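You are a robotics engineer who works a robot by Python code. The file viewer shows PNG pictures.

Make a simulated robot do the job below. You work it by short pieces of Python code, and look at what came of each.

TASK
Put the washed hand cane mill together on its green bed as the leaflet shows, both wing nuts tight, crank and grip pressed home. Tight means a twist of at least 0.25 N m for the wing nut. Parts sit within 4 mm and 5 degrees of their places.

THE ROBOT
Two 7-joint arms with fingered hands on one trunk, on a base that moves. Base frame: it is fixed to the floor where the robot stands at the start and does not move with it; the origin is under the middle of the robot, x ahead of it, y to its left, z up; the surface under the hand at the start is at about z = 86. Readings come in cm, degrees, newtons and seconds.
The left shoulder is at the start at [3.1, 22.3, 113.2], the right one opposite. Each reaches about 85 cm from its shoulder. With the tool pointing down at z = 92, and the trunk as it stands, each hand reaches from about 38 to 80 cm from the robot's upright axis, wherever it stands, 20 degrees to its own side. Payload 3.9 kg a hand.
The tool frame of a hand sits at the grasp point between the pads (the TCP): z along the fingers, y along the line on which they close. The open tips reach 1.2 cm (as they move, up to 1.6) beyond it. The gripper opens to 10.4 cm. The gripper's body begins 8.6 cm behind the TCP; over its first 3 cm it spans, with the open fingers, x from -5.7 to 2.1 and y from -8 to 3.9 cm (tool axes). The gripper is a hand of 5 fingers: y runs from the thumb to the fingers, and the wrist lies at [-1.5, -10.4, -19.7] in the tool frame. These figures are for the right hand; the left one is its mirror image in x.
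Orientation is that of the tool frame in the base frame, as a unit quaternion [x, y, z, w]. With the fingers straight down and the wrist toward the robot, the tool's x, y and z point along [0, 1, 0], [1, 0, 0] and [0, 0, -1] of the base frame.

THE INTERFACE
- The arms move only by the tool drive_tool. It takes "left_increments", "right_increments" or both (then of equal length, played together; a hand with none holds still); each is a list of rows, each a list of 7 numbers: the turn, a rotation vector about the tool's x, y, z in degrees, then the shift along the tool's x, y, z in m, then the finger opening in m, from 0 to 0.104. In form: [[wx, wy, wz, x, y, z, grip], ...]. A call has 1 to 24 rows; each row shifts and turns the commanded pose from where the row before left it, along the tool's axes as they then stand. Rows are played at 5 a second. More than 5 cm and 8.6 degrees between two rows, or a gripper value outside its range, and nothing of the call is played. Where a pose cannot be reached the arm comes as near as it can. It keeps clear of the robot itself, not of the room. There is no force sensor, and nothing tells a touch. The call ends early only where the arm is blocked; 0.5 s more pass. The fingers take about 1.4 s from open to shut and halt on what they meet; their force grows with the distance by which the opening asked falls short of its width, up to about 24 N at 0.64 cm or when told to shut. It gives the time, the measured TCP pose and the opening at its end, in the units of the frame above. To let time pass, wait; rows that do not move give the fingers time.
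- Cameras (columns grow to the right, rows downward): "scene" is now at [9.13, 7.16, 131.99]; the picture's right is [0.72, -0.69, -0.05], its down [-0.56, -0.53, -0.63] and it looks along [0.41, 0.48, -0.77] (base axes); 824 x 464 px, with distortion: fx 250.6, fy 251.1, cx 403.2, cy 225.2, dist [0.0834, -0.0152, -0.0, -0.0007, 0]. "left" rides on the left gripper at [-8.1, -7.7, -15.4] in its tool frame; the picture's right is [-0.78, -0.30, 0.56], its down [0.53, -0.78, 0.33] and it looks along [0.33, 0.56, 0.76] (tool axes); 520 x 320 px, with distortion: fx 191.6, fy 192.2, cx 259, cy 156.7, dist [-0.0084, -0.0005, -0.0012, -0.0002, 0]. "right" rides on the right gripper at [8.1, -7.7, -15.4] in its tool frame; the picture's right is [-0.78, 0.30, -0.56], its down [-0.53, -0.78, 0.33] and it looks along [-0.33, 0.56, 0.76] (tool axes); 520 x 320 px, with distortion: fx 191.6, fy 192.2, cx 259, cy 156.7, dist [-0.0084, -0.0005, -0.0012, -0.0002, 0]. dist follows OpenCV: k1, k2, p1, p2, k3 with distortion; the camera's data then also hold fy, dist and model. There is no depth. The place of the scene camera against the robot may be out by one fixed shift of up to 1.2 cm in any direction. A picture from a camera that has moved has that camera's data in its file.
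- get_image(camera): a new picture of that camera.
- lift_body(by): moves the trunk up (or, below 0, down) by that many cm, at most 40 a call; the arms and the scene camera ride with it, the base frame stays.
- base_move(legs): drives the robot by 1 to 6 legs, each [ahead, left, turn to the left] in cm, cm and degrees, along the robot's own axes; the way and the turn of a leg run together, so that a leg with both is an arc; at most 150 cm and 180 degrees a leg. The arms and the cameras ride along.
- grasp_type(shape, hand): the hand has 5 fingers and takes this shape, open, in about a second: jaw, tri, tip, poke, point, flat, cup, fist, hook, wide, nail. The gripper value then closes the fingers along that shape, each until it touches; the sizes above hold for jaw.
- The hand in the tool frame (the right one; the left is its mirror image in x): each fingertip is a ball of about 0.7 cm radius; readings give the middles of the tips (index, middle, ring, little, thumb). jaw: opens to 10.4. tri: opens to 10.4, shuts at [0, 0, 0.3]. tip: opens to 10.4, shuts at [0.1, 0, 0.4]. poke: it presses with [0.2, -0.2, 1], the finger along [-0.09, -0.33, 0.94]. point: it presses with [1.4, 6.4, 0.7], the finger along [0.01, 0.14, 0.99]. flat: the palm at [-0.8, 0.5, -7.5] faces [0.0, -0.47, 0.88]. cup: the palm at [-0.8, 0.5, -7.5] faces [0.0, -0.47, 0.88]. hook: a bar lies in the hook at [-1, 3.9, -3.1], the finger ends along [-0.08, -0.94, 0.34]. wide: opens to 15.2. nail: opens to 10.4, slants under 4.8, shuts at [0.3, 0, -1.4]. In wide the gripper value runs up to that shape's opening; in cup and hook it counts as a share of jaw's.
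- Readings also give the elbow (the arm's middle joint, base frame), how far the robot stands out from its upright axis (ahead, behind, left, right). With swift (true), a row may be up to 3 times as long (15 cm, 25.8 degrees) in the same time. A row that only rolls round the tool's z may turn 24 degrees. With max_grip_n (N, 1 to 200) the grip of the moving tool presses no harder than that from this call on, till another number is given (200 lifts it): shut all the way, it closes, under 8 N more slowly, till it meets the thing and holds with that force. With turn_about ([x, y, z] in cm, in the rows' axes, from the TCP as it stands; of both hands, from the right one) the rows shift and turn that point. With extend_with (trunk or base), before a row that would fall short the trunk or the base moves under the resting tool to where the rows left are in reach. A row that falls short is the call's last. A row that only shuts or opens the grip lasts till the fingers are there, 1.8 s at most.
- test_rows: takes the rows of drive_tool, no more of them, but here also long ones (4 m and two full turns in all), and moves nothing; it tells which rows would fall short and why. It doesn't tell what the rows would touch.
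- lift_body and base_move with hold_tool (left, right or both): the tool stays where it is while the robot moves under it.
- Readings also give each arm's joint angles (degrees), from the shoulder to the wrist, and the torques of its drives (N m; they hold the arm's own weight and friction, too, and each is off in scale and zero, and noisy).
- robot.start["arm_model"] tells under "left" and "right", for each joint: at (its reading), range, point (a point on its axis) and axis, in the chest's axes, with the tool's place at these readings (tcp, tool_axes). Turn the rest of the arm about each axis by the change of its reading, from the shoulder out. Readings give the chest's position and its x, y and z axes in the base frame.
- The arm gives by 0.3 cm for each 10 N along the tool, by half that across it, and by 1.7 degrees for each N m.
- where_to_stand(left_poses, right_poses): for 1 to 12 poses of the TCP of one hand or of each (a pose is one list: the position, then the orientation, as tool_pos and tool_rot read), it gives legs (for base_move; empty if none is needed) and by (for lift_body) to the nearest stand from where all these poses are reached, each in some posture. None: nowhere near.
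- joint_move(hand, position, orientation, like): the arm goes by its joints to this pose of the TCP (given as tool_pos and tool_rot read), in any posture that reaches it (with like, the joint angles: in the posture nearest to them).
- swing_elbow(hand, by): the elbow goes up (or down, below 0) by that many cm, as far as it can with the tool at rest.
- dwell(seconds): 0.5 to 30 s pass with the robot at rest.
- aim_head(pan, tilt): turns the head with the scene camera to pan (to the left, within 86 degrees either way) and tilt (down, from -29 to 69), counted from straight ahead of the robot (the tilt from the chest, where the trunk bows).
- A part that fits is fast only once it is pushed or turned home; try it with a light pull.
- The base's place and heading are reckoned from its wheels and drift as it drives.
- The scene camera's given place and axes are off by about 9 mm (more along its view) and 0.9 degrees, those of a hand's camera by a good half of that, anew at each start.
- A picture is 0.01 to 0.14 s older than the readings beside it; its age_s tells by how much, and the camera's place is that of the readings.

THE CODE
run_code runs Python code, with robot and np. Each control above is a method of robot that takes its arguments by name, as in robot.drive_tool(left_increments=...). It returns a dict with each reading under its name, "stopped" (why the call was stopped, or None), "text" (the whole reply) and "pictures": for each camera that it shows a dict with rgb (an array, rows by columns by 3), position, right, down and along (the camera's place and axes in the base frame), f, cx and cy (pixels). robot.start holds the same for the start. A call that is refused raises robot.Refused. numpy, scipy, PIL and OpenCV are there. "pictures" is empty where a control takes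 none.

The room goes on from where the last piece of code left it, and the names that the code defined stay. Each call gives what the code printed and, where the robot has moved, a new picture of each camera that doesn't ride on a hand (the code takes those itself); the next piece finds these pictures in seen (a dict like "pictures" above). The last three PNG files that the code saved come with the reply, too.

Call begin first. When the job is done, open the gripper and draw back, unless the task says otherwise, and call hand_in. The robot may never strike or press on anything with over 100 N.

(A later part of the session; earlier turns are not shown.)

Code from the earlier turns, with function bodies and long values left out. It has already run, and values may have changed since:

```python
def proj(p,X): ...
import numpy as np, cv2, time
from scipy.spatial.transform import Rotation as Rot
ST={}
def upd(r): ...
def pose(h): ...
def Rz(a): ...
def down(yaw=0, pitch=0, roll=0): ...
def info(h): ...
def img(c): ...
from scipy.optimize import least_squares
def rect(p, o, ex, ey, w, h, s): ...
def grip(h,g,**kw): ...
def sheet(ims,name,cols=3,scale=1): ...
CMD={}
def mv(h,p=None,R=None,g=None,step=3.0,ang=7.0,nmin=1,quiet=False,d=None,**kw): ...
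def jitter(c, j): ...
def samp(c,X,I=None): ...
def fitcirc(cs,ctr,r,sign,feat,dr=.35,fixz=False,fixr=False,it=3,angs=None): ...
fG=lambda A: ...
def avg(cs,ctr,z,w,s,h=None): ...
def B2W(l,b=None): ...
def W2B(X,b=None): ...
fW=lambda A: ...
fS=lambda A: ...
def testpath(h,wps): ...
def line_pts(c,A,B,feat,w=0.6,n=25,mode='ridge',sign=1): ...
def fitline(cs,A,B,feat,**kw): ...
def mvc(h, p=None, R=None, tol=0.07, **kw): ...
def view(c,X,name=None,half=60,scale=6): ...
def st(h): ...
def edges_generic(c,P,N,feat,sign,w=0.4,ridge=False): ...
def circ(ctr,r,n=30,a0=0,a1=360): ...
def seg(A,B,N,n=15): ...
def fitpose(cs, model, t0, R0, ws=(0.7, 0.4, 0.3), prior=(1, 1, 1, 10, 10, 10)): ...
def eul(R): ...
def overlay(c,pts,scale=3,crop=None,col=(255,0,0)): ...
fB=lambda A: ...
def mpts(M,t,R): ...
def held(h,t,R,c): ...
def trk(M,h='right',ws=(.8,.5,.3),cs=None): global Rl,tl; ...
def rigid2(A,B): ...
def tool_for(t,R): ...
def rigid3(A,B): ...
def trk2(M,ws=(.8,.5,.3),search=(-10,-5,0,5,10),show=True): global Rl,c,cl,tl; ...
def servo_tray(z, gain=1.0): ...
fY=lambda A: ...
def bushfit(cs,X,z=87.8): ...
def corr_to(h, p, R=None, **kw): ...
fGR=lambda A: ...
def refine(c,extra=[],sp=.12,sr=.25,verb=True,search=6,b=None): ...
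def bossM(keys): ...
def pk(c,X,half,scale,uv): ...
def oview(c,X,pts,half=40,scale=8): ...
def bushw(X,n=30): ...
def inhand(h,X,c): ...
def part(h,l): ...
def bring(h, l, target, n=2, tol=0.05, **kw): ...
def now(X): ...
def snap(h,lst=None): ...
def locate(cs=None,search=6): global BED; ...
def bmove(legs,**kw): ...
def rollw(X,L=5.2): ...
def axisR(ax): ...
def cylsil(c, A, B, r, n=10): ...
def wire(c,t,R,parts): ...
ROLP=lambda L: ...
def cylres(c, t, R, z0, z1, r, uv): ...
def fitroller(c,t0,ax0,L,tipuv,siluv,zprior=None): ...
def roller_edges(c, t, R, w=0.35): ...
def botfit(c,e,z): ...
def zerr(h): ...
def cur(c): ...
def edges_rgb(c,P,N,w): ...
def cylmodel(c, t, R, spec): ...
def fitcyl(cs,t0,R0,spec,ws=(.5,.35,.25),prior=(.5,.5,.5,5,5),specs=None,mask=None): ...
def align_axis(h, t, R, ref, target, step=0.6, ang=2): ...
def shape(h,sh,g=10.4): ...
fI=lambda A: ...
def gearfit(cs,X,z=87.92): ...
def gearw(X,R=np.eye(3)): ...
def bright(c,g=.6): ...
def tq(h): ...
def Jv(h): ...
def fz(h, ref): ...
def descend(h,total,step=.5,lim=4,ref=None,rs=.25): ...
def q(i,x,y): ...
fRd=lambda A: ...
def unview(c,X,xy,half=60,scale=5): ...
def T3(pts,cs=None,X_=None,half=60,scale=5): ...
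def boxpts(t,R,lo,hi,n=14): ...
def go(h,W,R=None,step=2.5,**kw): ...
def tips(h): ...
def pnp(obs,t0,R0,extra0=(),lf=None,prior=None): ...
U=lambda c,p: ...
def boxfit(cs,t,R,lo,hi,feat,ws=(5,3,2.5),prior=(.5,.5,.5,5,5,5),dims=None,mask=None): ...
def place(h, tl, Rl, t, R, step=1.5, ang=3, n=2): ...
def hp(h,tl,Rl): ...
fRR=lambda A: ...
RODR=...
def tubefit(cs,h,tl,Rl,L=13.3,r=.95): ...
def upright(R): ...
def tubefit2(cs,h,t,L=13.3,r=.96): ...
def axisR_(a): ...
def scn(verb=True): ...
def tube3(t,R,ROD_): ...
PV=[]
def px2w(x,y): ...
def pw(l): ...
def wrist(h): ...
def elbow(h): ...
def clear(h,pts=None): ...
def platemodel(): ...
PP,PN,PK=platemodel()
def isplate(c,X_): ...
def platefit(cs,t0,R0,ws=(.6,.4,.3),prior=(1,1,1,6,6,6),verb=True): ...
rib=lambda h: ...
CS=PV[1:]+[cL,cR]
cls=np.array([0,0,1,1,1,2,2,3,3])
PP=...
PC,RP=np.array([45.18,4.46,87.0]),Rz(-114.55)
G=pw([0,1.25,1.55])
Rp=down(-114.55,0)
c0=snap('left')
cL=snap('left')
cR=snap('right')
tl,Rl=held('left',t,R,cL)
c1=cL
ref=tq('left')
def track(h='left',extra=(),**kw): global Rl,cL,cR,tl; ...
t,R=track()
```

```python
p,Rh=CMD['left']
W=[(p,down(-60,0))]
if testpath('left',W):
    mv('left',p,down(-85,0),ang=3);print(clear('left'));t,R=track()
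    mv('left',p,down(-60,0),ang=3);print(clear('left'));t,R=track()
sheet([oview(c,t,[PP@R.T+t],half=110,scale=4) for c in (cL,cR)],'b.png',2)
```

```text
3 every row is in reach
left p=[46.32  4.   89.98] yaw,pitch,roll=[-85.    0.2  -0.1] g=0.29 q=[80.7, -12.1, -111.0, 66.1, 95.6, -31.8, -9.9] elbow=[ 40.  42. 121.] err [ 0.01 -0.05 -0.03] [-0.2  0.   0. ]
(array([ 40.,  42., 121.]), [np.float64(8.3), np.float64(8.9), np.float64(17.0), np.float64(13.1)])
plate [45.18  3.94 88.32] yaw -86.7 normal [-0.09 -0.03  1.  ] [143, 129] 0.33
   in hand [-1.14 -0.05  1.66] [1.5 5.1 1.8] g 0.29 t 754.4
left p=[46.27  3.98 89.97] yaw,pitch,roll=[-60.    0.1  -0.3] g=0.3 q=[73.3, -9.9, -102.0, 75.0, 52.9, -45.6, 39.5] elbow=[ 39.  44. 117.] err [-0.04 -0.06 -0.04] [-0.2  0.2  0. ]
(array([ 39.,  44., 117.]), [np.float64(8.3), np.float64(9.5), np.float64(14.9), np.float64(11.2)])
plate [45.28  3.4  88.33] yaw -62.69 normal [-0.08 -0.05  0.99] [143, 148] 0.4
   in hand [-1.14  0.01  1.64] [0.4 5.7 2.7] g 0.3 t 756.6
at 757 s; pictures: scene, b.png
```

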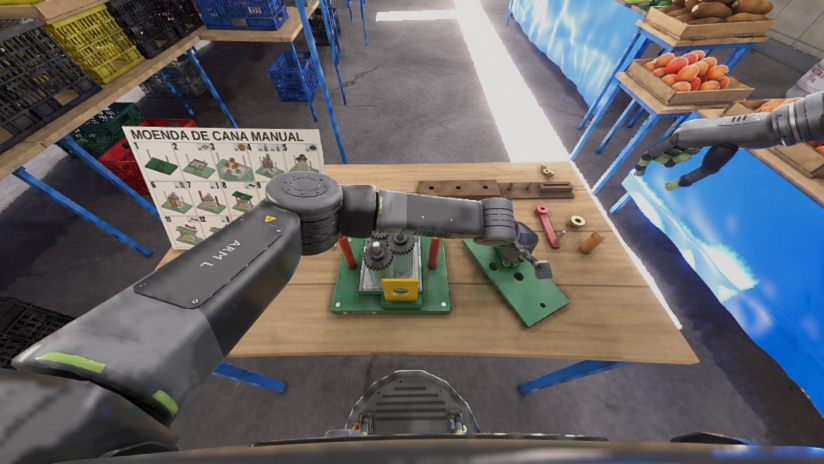

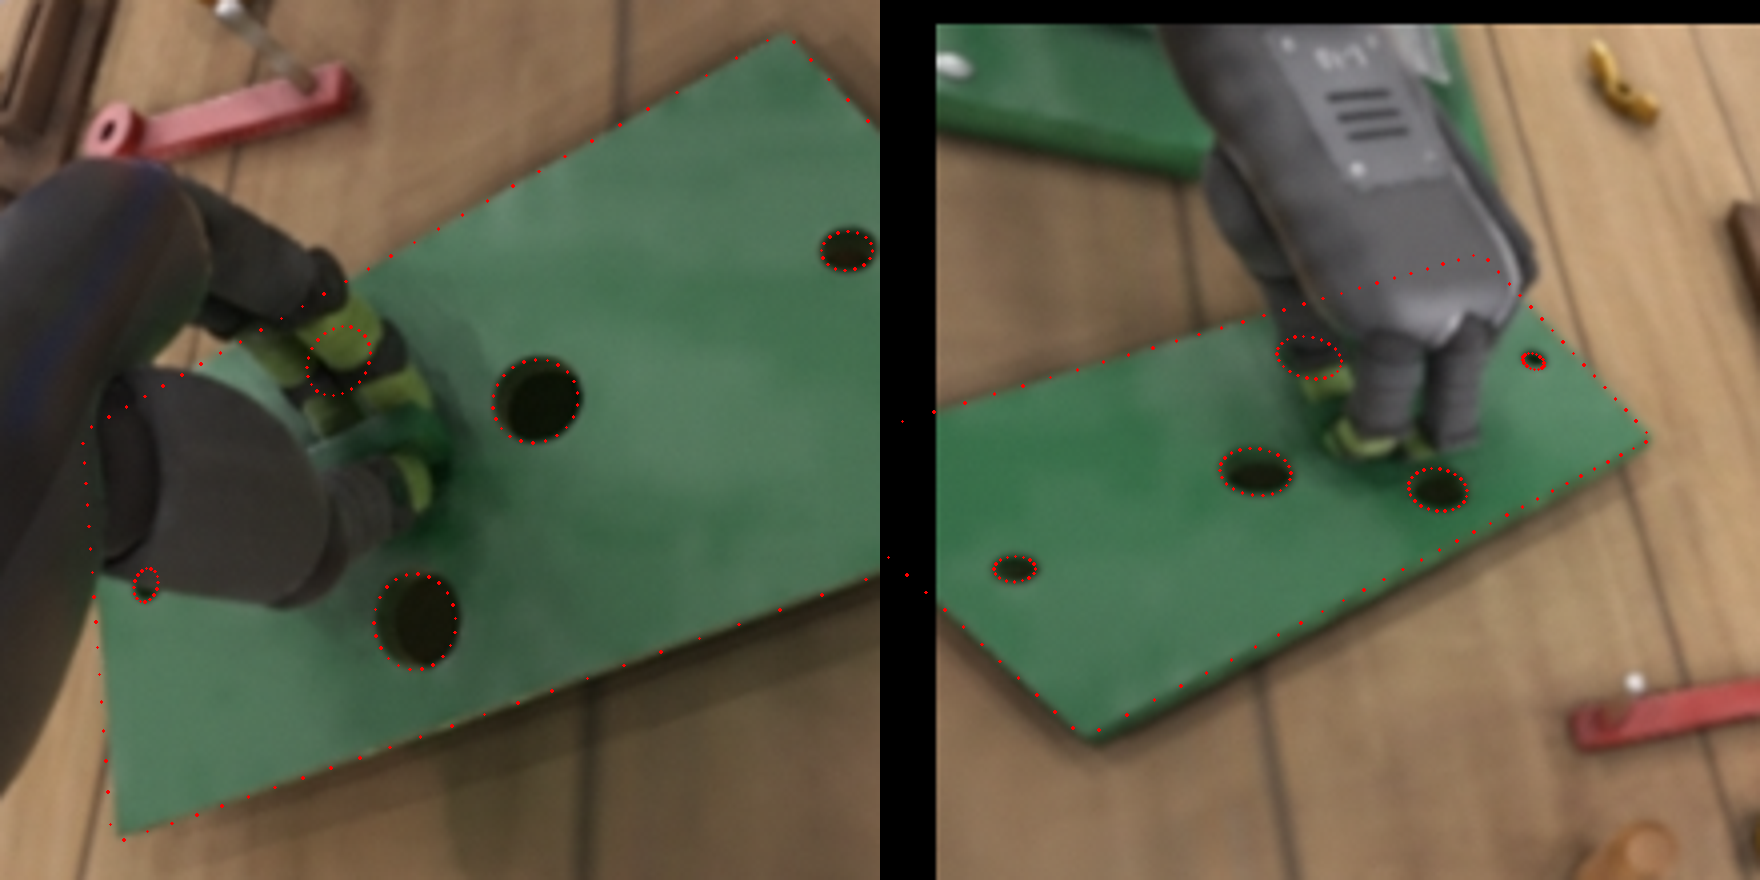

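```python
W=[(np.array([43.8,3.5,p[2]]),down(-30,0))]
if testpath('left',W):
    mv('left',*W[0],ang=3,step=.5);print(clear('left',[[46.29,30,107.2],RODR,[36.8,30,99.5],[42.68,34.75,103.5]]));t,R=track()
    ref=tq('left');F=descend('left',1.6,step=.4,lim=9,ref=ref);t,R=track()
    grip('left',3.0);upd(robot.dwell(seconds=.6))
    mv('left',d=[0,0,8],step=1.5)
    cL=snap('left');cR=snap('right');PC,RP=platefit([cL,cR],np.r_[t[:2],87.0],Rz(np.degrees(np.arctan2(R[1,0],R[0,0]))))
    shape('left','wide',15.2);tips('left');print(info('left'))
    cL=snap('left');cR=snap('right')
sheet([cL,cR],'a.png',2,1.7)
```

```text
2 every row is in reach
left p=[43.81  3.54 90.05] yaw,pitch,roll=[-30.3  -0.1   0.1] g=0.33 q=[59.9, -14.9, -91.9, 78.5, 26.3, -74.2, 68.1] elbow=[ 36.  41. 111.] err [0.01 0.04 0.04] [ 0.1  0.  -0.3]
(array([ 36.,  41., 111.]), [np.float64(11.1), np.float64(12.6), np.float64(10.9), np.float64(9.9)])
plate [43.3   2.41 88.16] yaw -31.41 normal [-0.05 -0.08  0.99] [146, 129] 0.46
   in hand [-1.24  0.13  1.89] [-0.1  5.4  1.1] g 0.33 t 759.1
  z=89.44 lag=-0.21 F=-0.2 g=0.33
  z=89.25 lag=0.00 F=0.2 g=0.3
  z=88.79 lag=-0.06 F=0.4 g=0.32
  z=88.66 lag=0.21 F=5.9 g=0.34
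plate [43.14  2.22 87.  ] yaw -29.09 normal [0. 0. 1.] [146, 131] 0.59
   in hand [-1.41 -0.05  1.66] [ 0.  -0.2 -1.1] g 0.34 t 762.2
left p=[43.68  3.51 96.49] yaw,pitch,roll=[-30.2  -0.    0. ] g=2.91 q=[64.8, -15.2, -86.4, 83.6, 30.8, -81.4, 66.3] elbow=[ 37.  41. 113.] err [-0.12  0.01  0.08] [ 0.   0.  -0.2]
plate [43.21  2.25 87.1 ] yaw -28.96 normal [ 0.   -0.01  1.  ] [160, 155] 0.34
[[-0.61, 8.19, -1.44], [1.04, 8.27, -1.36], [2.8, 8.31, -1.57], [4.45, 7.5, -3.51], [-0.03, -8.44, -1.42]]
left p=[43.7   3.53 96.46] yaw,pitch,roll=[-30.2  -0.    0.2] g=15.19 q=[64.8, -15.2, -86.4, 83.5, 30.8, -81.3, 66.3] elbow=[ 37.  41. 113.]
at 768 s; pictures: scene, a.png
```

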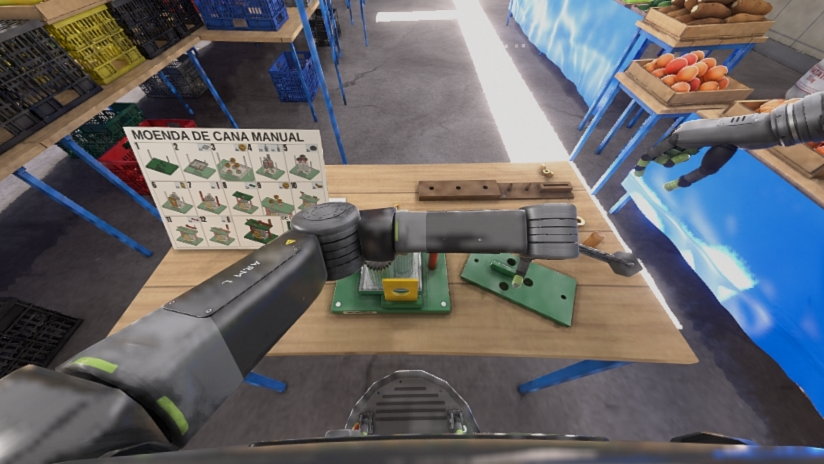

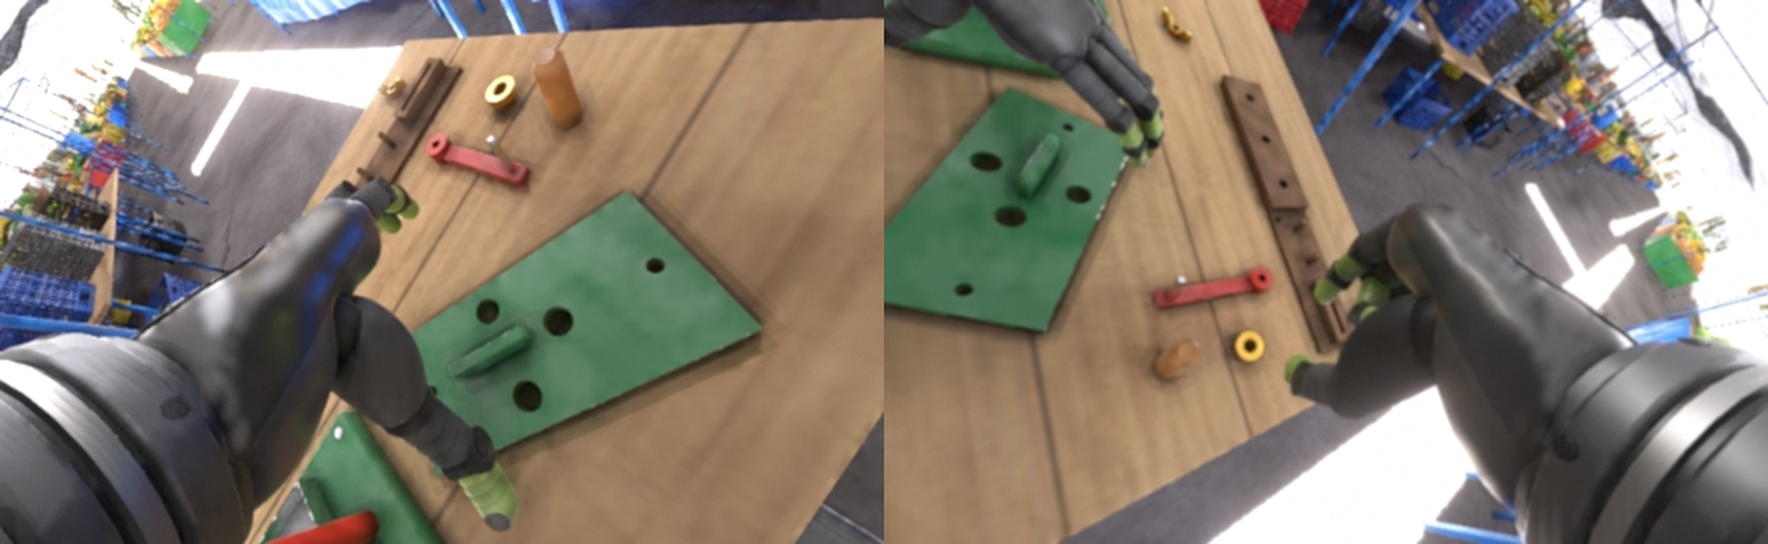

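```python
upd(robot.swing_elbow(hand='left',by=12));print(info('left'))
ims=[]
for g in (13.0,11.8):
    grip('left',g);upd(robot.dwell(seconds=.6));tips('left');print(ST['left_grip_width'])
    cL=snap('left');cR=snap('right');cS=img('scene');p=pose('left')[0]
    ims+=[view(cL,p+[0,0,2],half=150,scale=2),view(cR,p+[0,0,0],half=100,scale=3),view(cS,p,half=60,scale=5)]
sheet(ims,'a.png',3)
```

```text
left p=[43.7   3.53 96.46] yaw,pitch,roll=[-30.1  -0.2  -0. ] g=15.19 q=[88.0, -18.1, -107.9, 83.3, 51.1, -64.8, 85.7] elbow=[ 39.  39. 125.]
[[-0.61, 7.03, -0.47], [1.08, 7.19, -0.45], [2.82, 7.17, -0.76], [4.27, 6.93, -2.87], [-0.01, -7.14, -0.59]]
13.03
[[-0.61, 6.56, -0.14], [1.16, 6.64, 0.01], [2.82, 6.69, -0.39], [4.3, 6.32, -2.35], [0.0, -6.65, -0.22]]
11.6
at 773 s; pictures: scene, a.png
```

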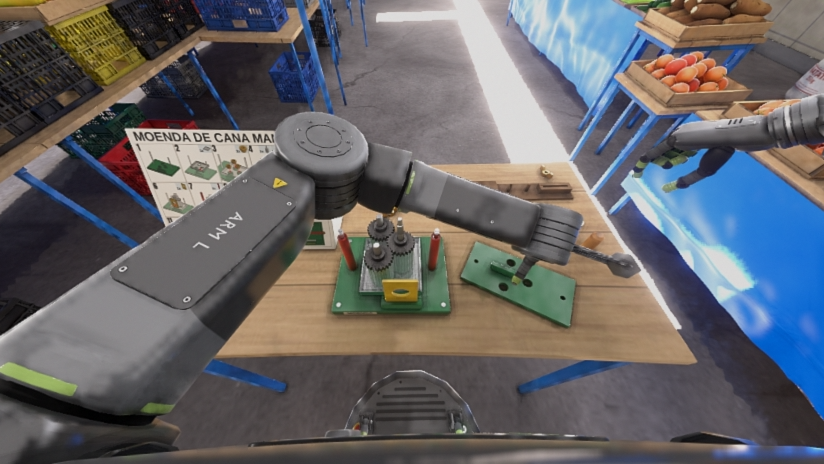

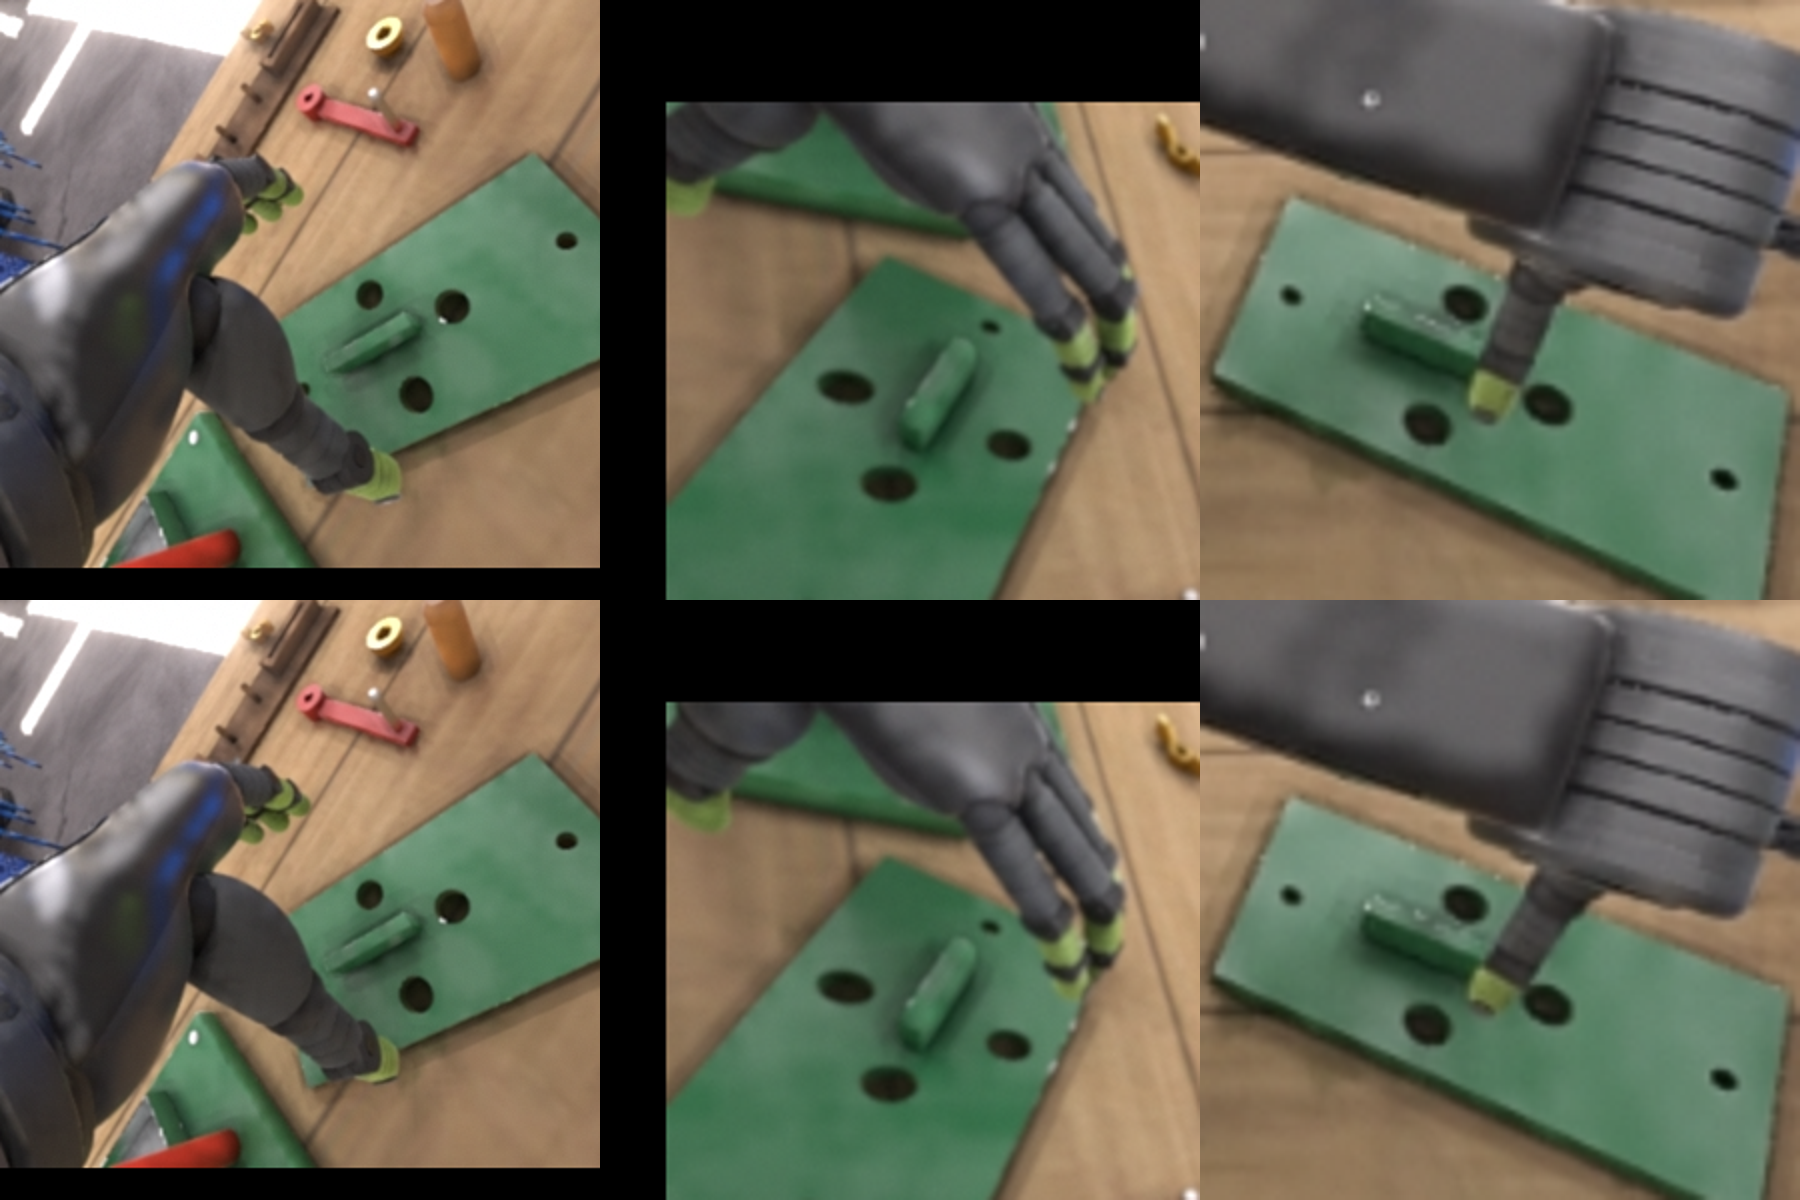

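```python
PC,RP=platefit([cL,cR],PC,RP);PC[2]=87.0;RP=Rz(np.degrees(np.arctan2(RP[1,0],RP[0,0])))
def rv(c,z,o=(-3.5,8),w=7,h=11,s=60):
    return rect(c,pw([o[0],o[1],z]),RP[:,0],-RP[:,1],w,h,s)
ims=[]
for c in (cL,cR):
    for z in (0,2.0):
        a=rv(c,z).copy()
        for y in (0,6.5): cv2.line(a,(0,int((8-y)*60)),(150,int((8-y)*60)),(255,0,0),1);cv2.line(a,(270,int((8-y)*60)),(420,int((8-y)*60)),(255,0,0),1)
        for x in (-.6,.6): cv2.line(a,(int((3.5+x)*60),0),(int((3.5+x)*60),60),(255,0,0),1);cv2.line(a,(int((3.5+x)*60),540),(int((3.5+x)*60),660),(255,0,0),1)
        ims.append(a)
sheet(ims,'a.png',4)
print([ (RP.T@(c['position']-PC)).round(1) for c in (cL,cR)])
sheet([oview(c,pw([0,3,1]),[boxpts(PC,RP,[-.6,-.4,0],[.6,6.5,2.0],8)],half=36,scale=12) for c in (cL,cR)],'b.png',2)
```

```text
plate [43.2   2.25 87.07] yaw -28.98 normal [ 0.01 -0.01  1.  ] [151, 166] 0.3
[array([-7.7, -6.1, 24.8]), array([ 10.8, -20.8,  36.1])]
at 773 s; pictures: a.png, b.png
```

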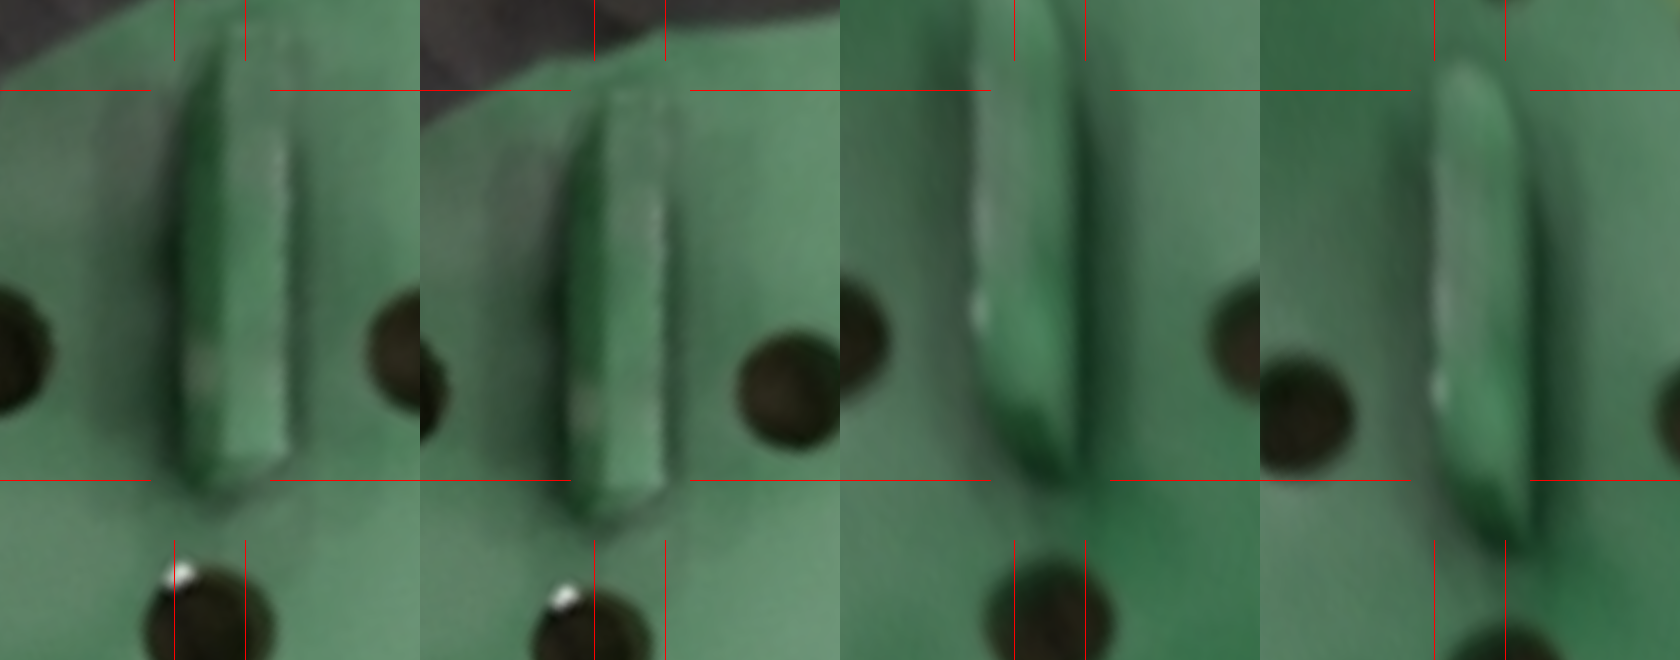

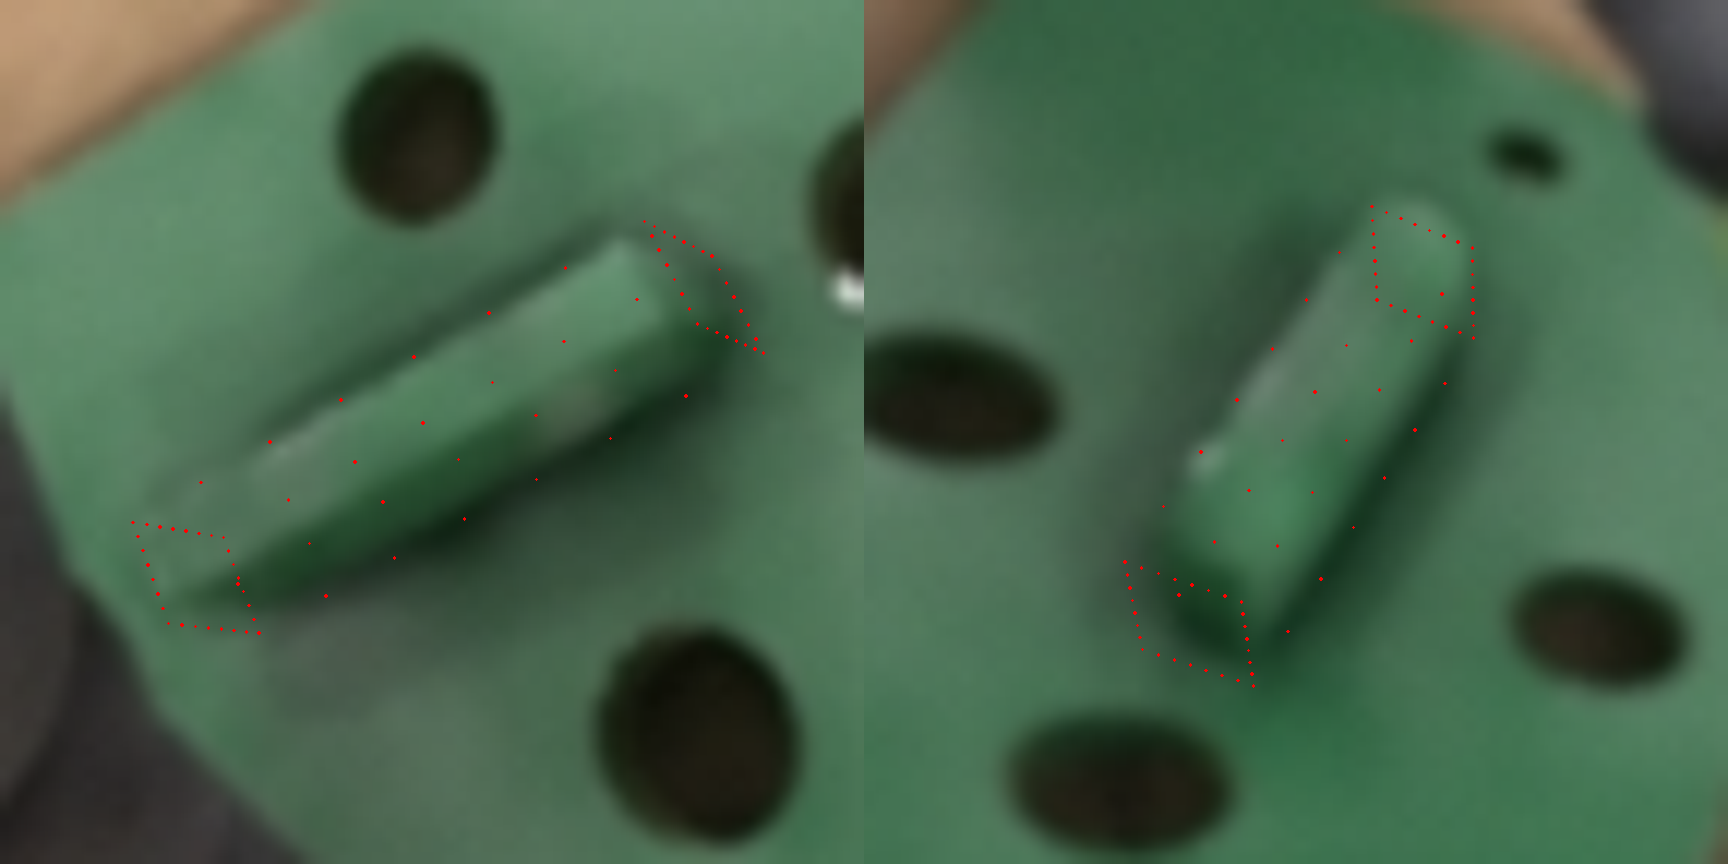

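```python
shape('left','tip',2.8);tips('left')
PYAW=np.degrees(np.arctan2(RP[1,0],RP[0,0]));Rp=down(PYAW,0)
G=pw([0,.6,1.4]);PTS=[[46.29,30,107.2],RODR,[36.8,30,99.5],[42.68,34.75,103.5]]
mv('left',G+[0,0,3],Rp,step=1.5,quiet=True);print(clear('left',PTS))
cL=snap('left');cR=snap('right');PC,RP=platefit([cL,cR],PC,RP);PC[2]=87.0;RP=Rz(np.degrees(np.arctan2(RP[1,0],RP[0,0])));G=pw([0,.6,1.4])
bring('left',np.zeros(3),G,step=.8,n=3);print(clear('left',PTS))
cL=snap('left');cR=snap('right');t,R=platefit([cL,cR],PC,RP);tl,Rl=held('left',t,R,cL);print('tcp in plate',(R.T@(cL['tp']-t)).round(2));c0=cL
grip('left',0,max_grip_n=200);upd(robot.dwell(seconds=.6));print(info('left'));tips('left')
t,R=track();c1=cL;c1r=cR
sheet([view(c,G,half=37,scale=8) for c in (c0,c1,c1r)],'a.png',3)
```

```text
[[-0.13, 2.03, 0.36], [0.93, -0.39, -4.78], [2.52, -0.79, -5.55], [3.74, -0.91, -6.18], [0.11, -2.07, 0.17]]
(array([ 37.,  39., 117.]), [np.float64(12.4), np.float64(14.5), np.float64(15.3), np.float64(13.5)])
plate [43.09  2.29 86.93] yaw -29.05 normal [-0.01  0.    1.  ] [152, 141] 0.52
at [43.31  2.87 88.49] off [-0.07  0.06  0.09]
(array([ 36.,  40., 112.]), [np.float64(11.5), np.float64(12.8), np.float64(11.2), np.float64(10.5)])
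plate [43.14  2.25 86.95] yaw -29.07 normal [0.   0.01 1.  ] [138, 122] 0.49
tcp in plate [-0.14  0.62  1.54]
left p=[43.32  2.69 88.41] yaw,pitch,roll=[-29.  -0.   0.] g=0.54 q=[61.5, -16.7, -96.7, 75.7, 27.7, -71.8, 73.0] elbow=[ 35.  40. 112.]
[[-0.11, 1.03, 0.34], [0.82, -0.2, -5.63], [2.53, -0.56, -6.43], [3.55, -0.63, -6.94], [-0.05, -0.82, 0.29]]
plate [43.09  2.23 86.98] yaw -29.1 normal [0.   0.01 1.  ] [155, 131] 0.51
   in hand [-0.52  0.02  1.43] [-0.1 -0.6  0.1] g 0.54 t 783.0
at 783 s; pictures: scene, a.png
```

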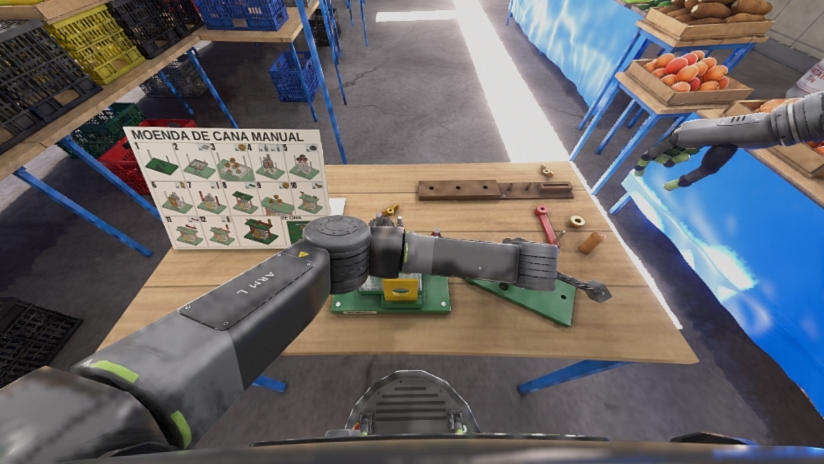

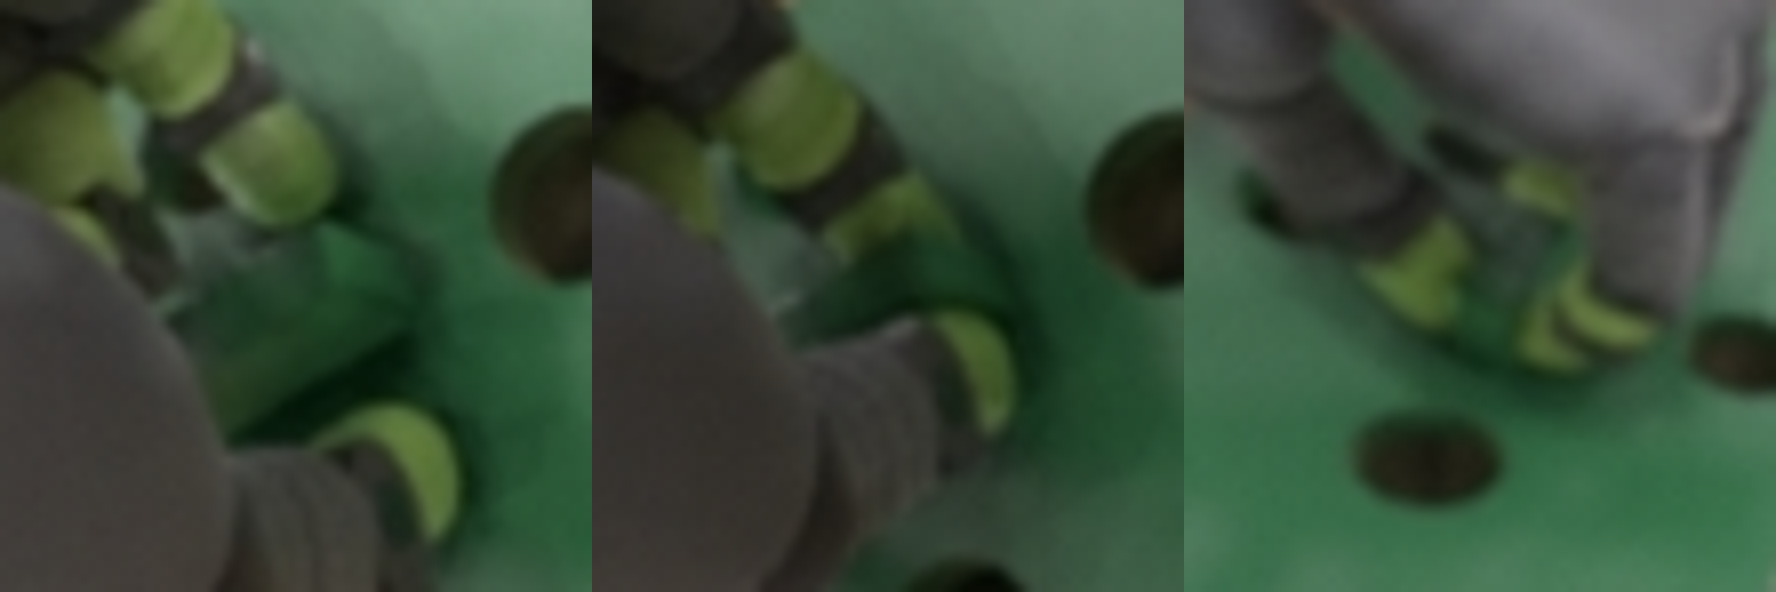

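```python
ref=tq('left')
mv('left',d=[0,0,1.3],step=.3);print('F',fz('left',ref));tips('left')
t,R=track()
for i in range(3):
    upd(robot.dwell(seconds=1.0));t,R=track()
print('F',fz('left',ref),'end height',(t+R@[0,-12,-1.05])[2].round(2),(t+R@[0,12,-1.05])[2].round(2))
sheet([view(c,G,half=37,scale=8) for c in (cL,cR)],'a.png',3)
sheet([oview(c,t,[PP@R.T+t],half=110,scale=4) for c in (cL,cR)],'b.png',2)
```

```text
left p=[43.23  2.89 89.88] yaw,pitch,roll=[-29.   -0.1   0.1] g=0.53 q=[59.1, -16.5, -92.0, 77.3, 25.3, -75.3, 69.3] elbow=[ 35.  40. 111.] err [-0.17  0.05  0.04] [0.1 0.  0. ]
F -8.465923020679801
[[-0.11, 1.03, 0.34], [0.77, -0.26, -5.89], [2.54, -0.3, -6.55], [3.69, -0.62, -7.01], [0.0, -0.86, 0.32]]
plate [43.21  2.37 88.33] yaw -30.14 normal [-0.02 -0.09  0.99] [152, 127] 0.33
   in hand [-0.47  0.24  1.55] [1.3 5.3 1.2] g 0.53 t 784.5
plate [43.24  2.37 88.29] yaw -30.13 normal [-0.02 -0.09  1.  ] [153, 129] 0.39
   in hand [-0.46  0.27  1.56] [1.2 5.1 1.2] g 0.53 t 785.5
plate [43.24  2.37 88.28] yaw -30.16 normal [-0.03 -0.09  1.  ] [154, 127] 0.42
   in hand [-0.46  0.26  1.57] [1.  5.1 1.2] g 0.53 t 786.5
plate [43.24  2.37 88.28] yaw -30.12 normal [-0.02 -0.09  1.  ] [152, 128] 0.41
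   in hand [-0.46  0.26  1.57] [1.1 4.9 1.1] g 0.53 t 787.5
F -8.24822773448528 end height 86.19 88.28
at 788 s; pictures: scene, a.png, b.png
```

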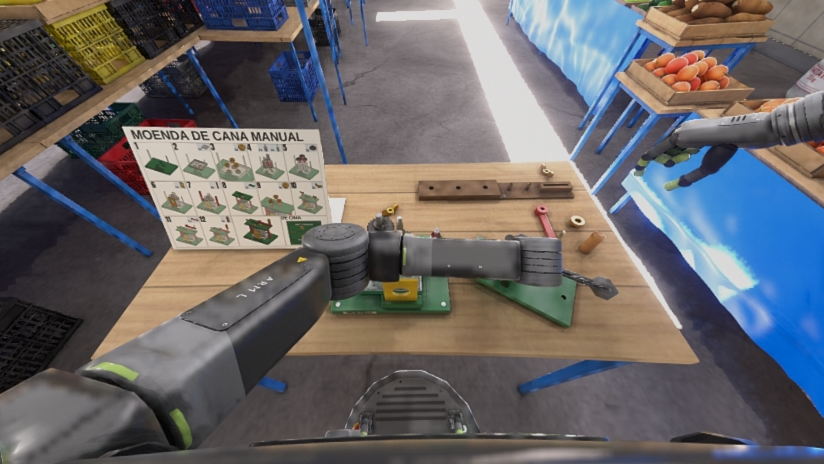

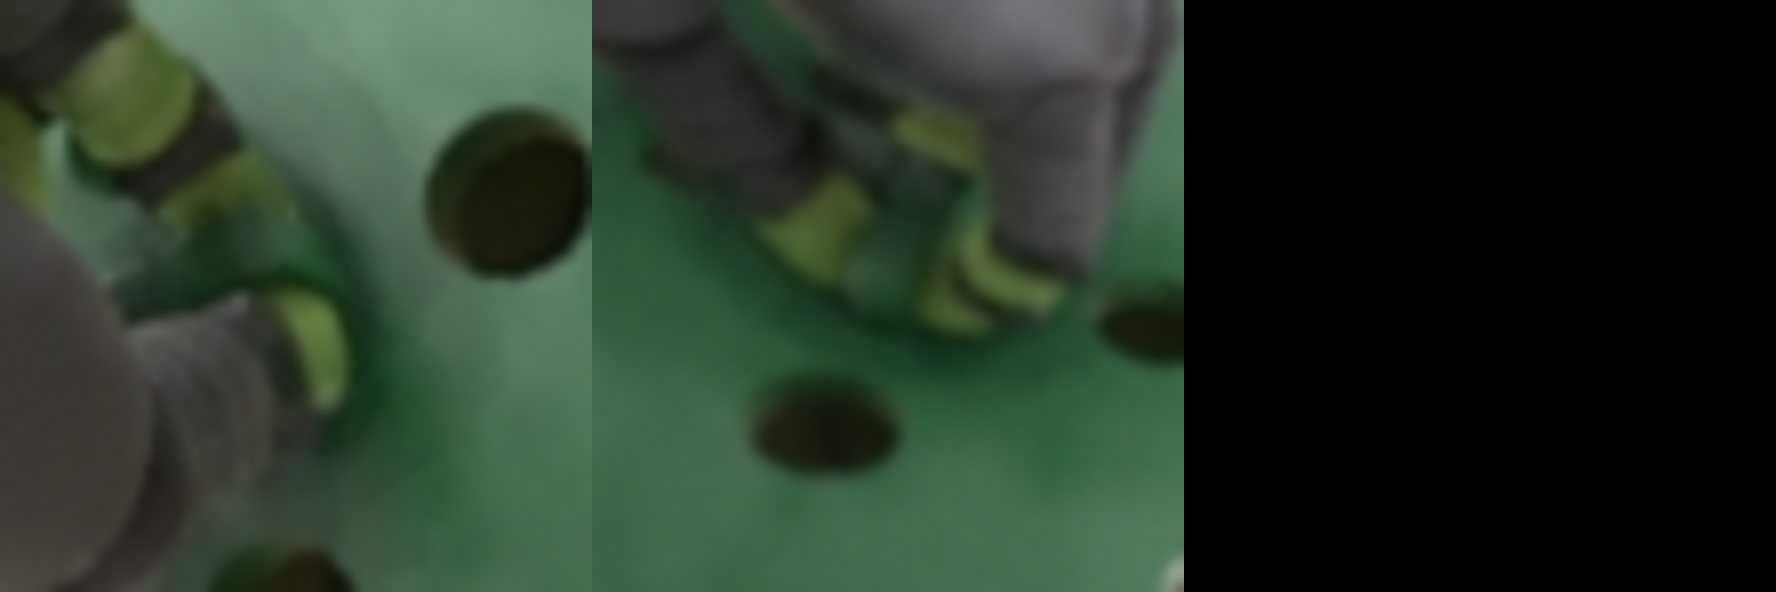

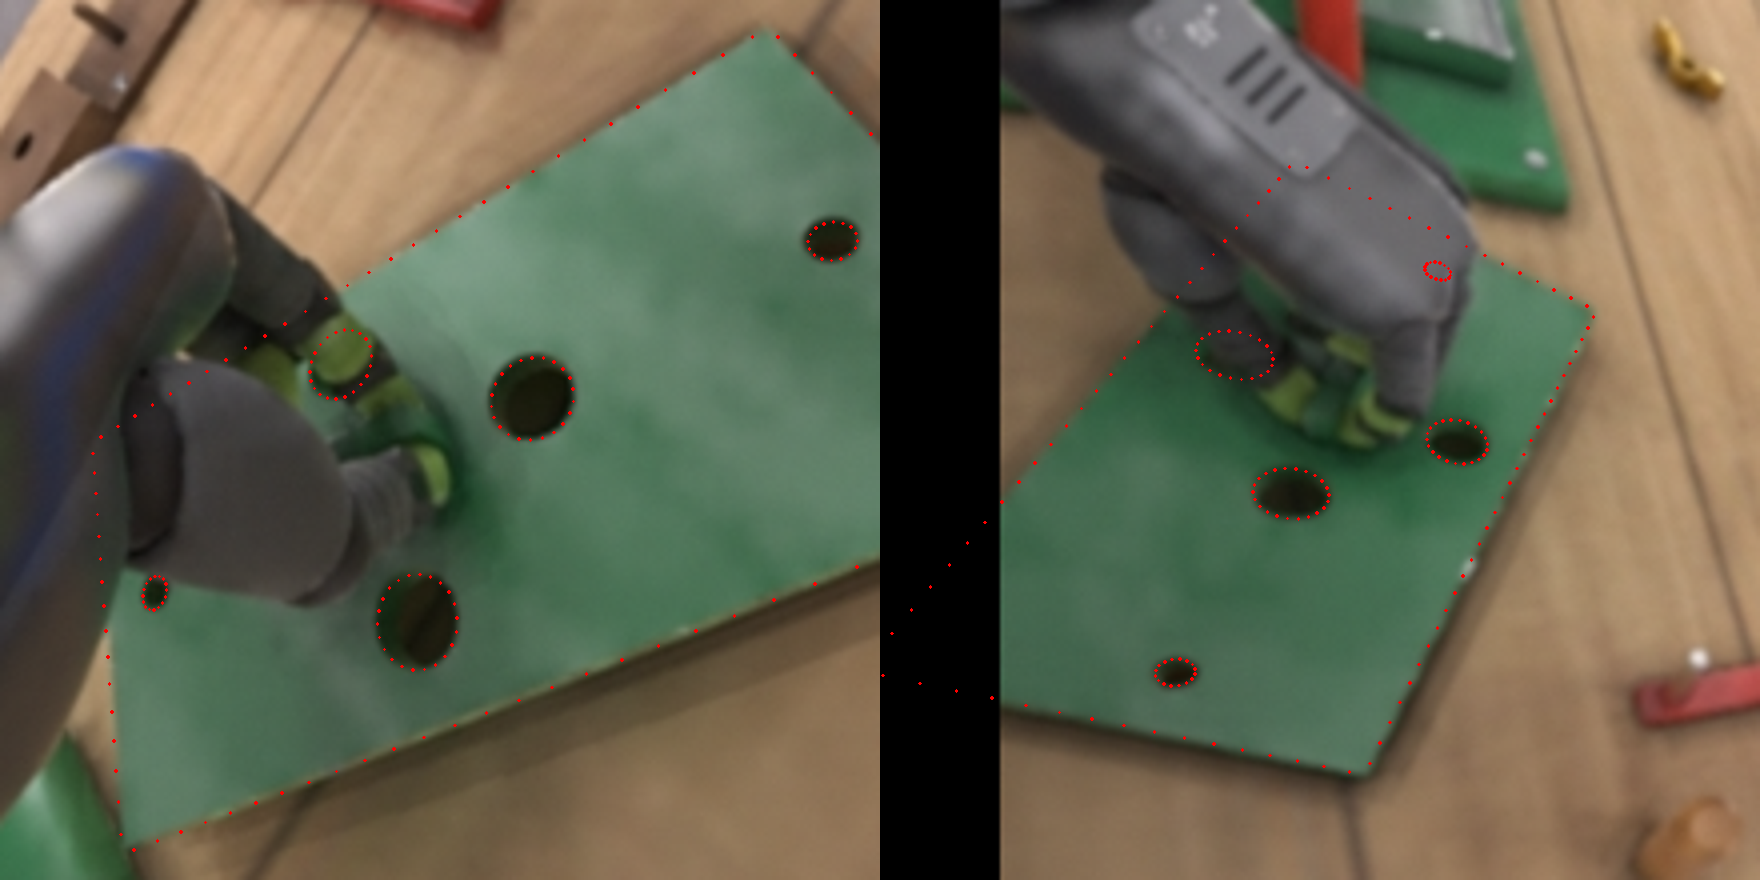

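```python
def ends(t,R): return [min((t+R@[x,y,-1.05])[2] for x in (-6,6)).round(2) for y in (-12,12)]
for i in range(3):
    mv('left',d=[0,0,.7],step=.25,quiet=True);t,R=track();print('   ends',ends(t,R),'F',round(fz('left',ref),1))
for i in range(2):
    upd(robot.dwell(seconds=1.5));t,R=track();print('   ends',ends(t,R))
tips('left')
sheet([oview(c,t,[PP@R.T+t],half=110,scale=4) for c in (cL,cR)],'b.png',2)
```

```text
plate [43.18  2.38 88.71] yaw -30.07 normal [-0.02 -0.09  1.  ] [151, 129] 0.57
   in hand [-0.51  0.07  1.73] [1.2 4.9 1.1] g 0.53 t 788.4
   ends [np.float64(86.46), np.float64(88.55)] F -8.0
plate [43.11  2.29 89.53] yaw -30.11 normal [-0.03 -0.09  1.  ] [151, 128] 0.5
   in hand [-0.43  0.03  1.59] [0.7 5.1 1.1] g 0.53 t 789.3
   ends [np.float64(87.3), np.float64(89.45)] F -8.5
plate [43.13  2.36 90.29] yaw -30.02 normal [-0.03 -0.1   0.99] [151, 128] 0.49
   in hand [-0.58  0.06  1.6 ] [0.9 5.5 1. ] g 0.53 t 790.3
   ends [np.float64(87.96), np.float64(90.29)] F -8.6
plate [43.13  2.32 90.26] yaw -27.98 normal [-0.02 -0.09  1.  ] [154, 128] 0.53
   in hand [-0.63  0.07  1.62] [ 1.1  5.1 -0.8] g 0.55 t 791.8
   ends [np.float64(87.99), np.float64(90.16)]
plate [43.11  2.35 90.29] yaw -29.76 normal [-0.03 -0.09  0.99] [154, 126] 0.5
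   in hand [-0.6   0.05  1.58] [1.  5.3 0.8] g 0.56 t 793.3
   ends [np.float64(87.99), np.float64(90.25)]
[[-0.11, 1.03, 0.34], [0.77, -0.26, -5.89], [2.54, -0.3, -6.55], [3.69, -0.62, -7.01], [-0.05, -0.92, 0.15]]
at 793 s; pictures: scene, b.png
```

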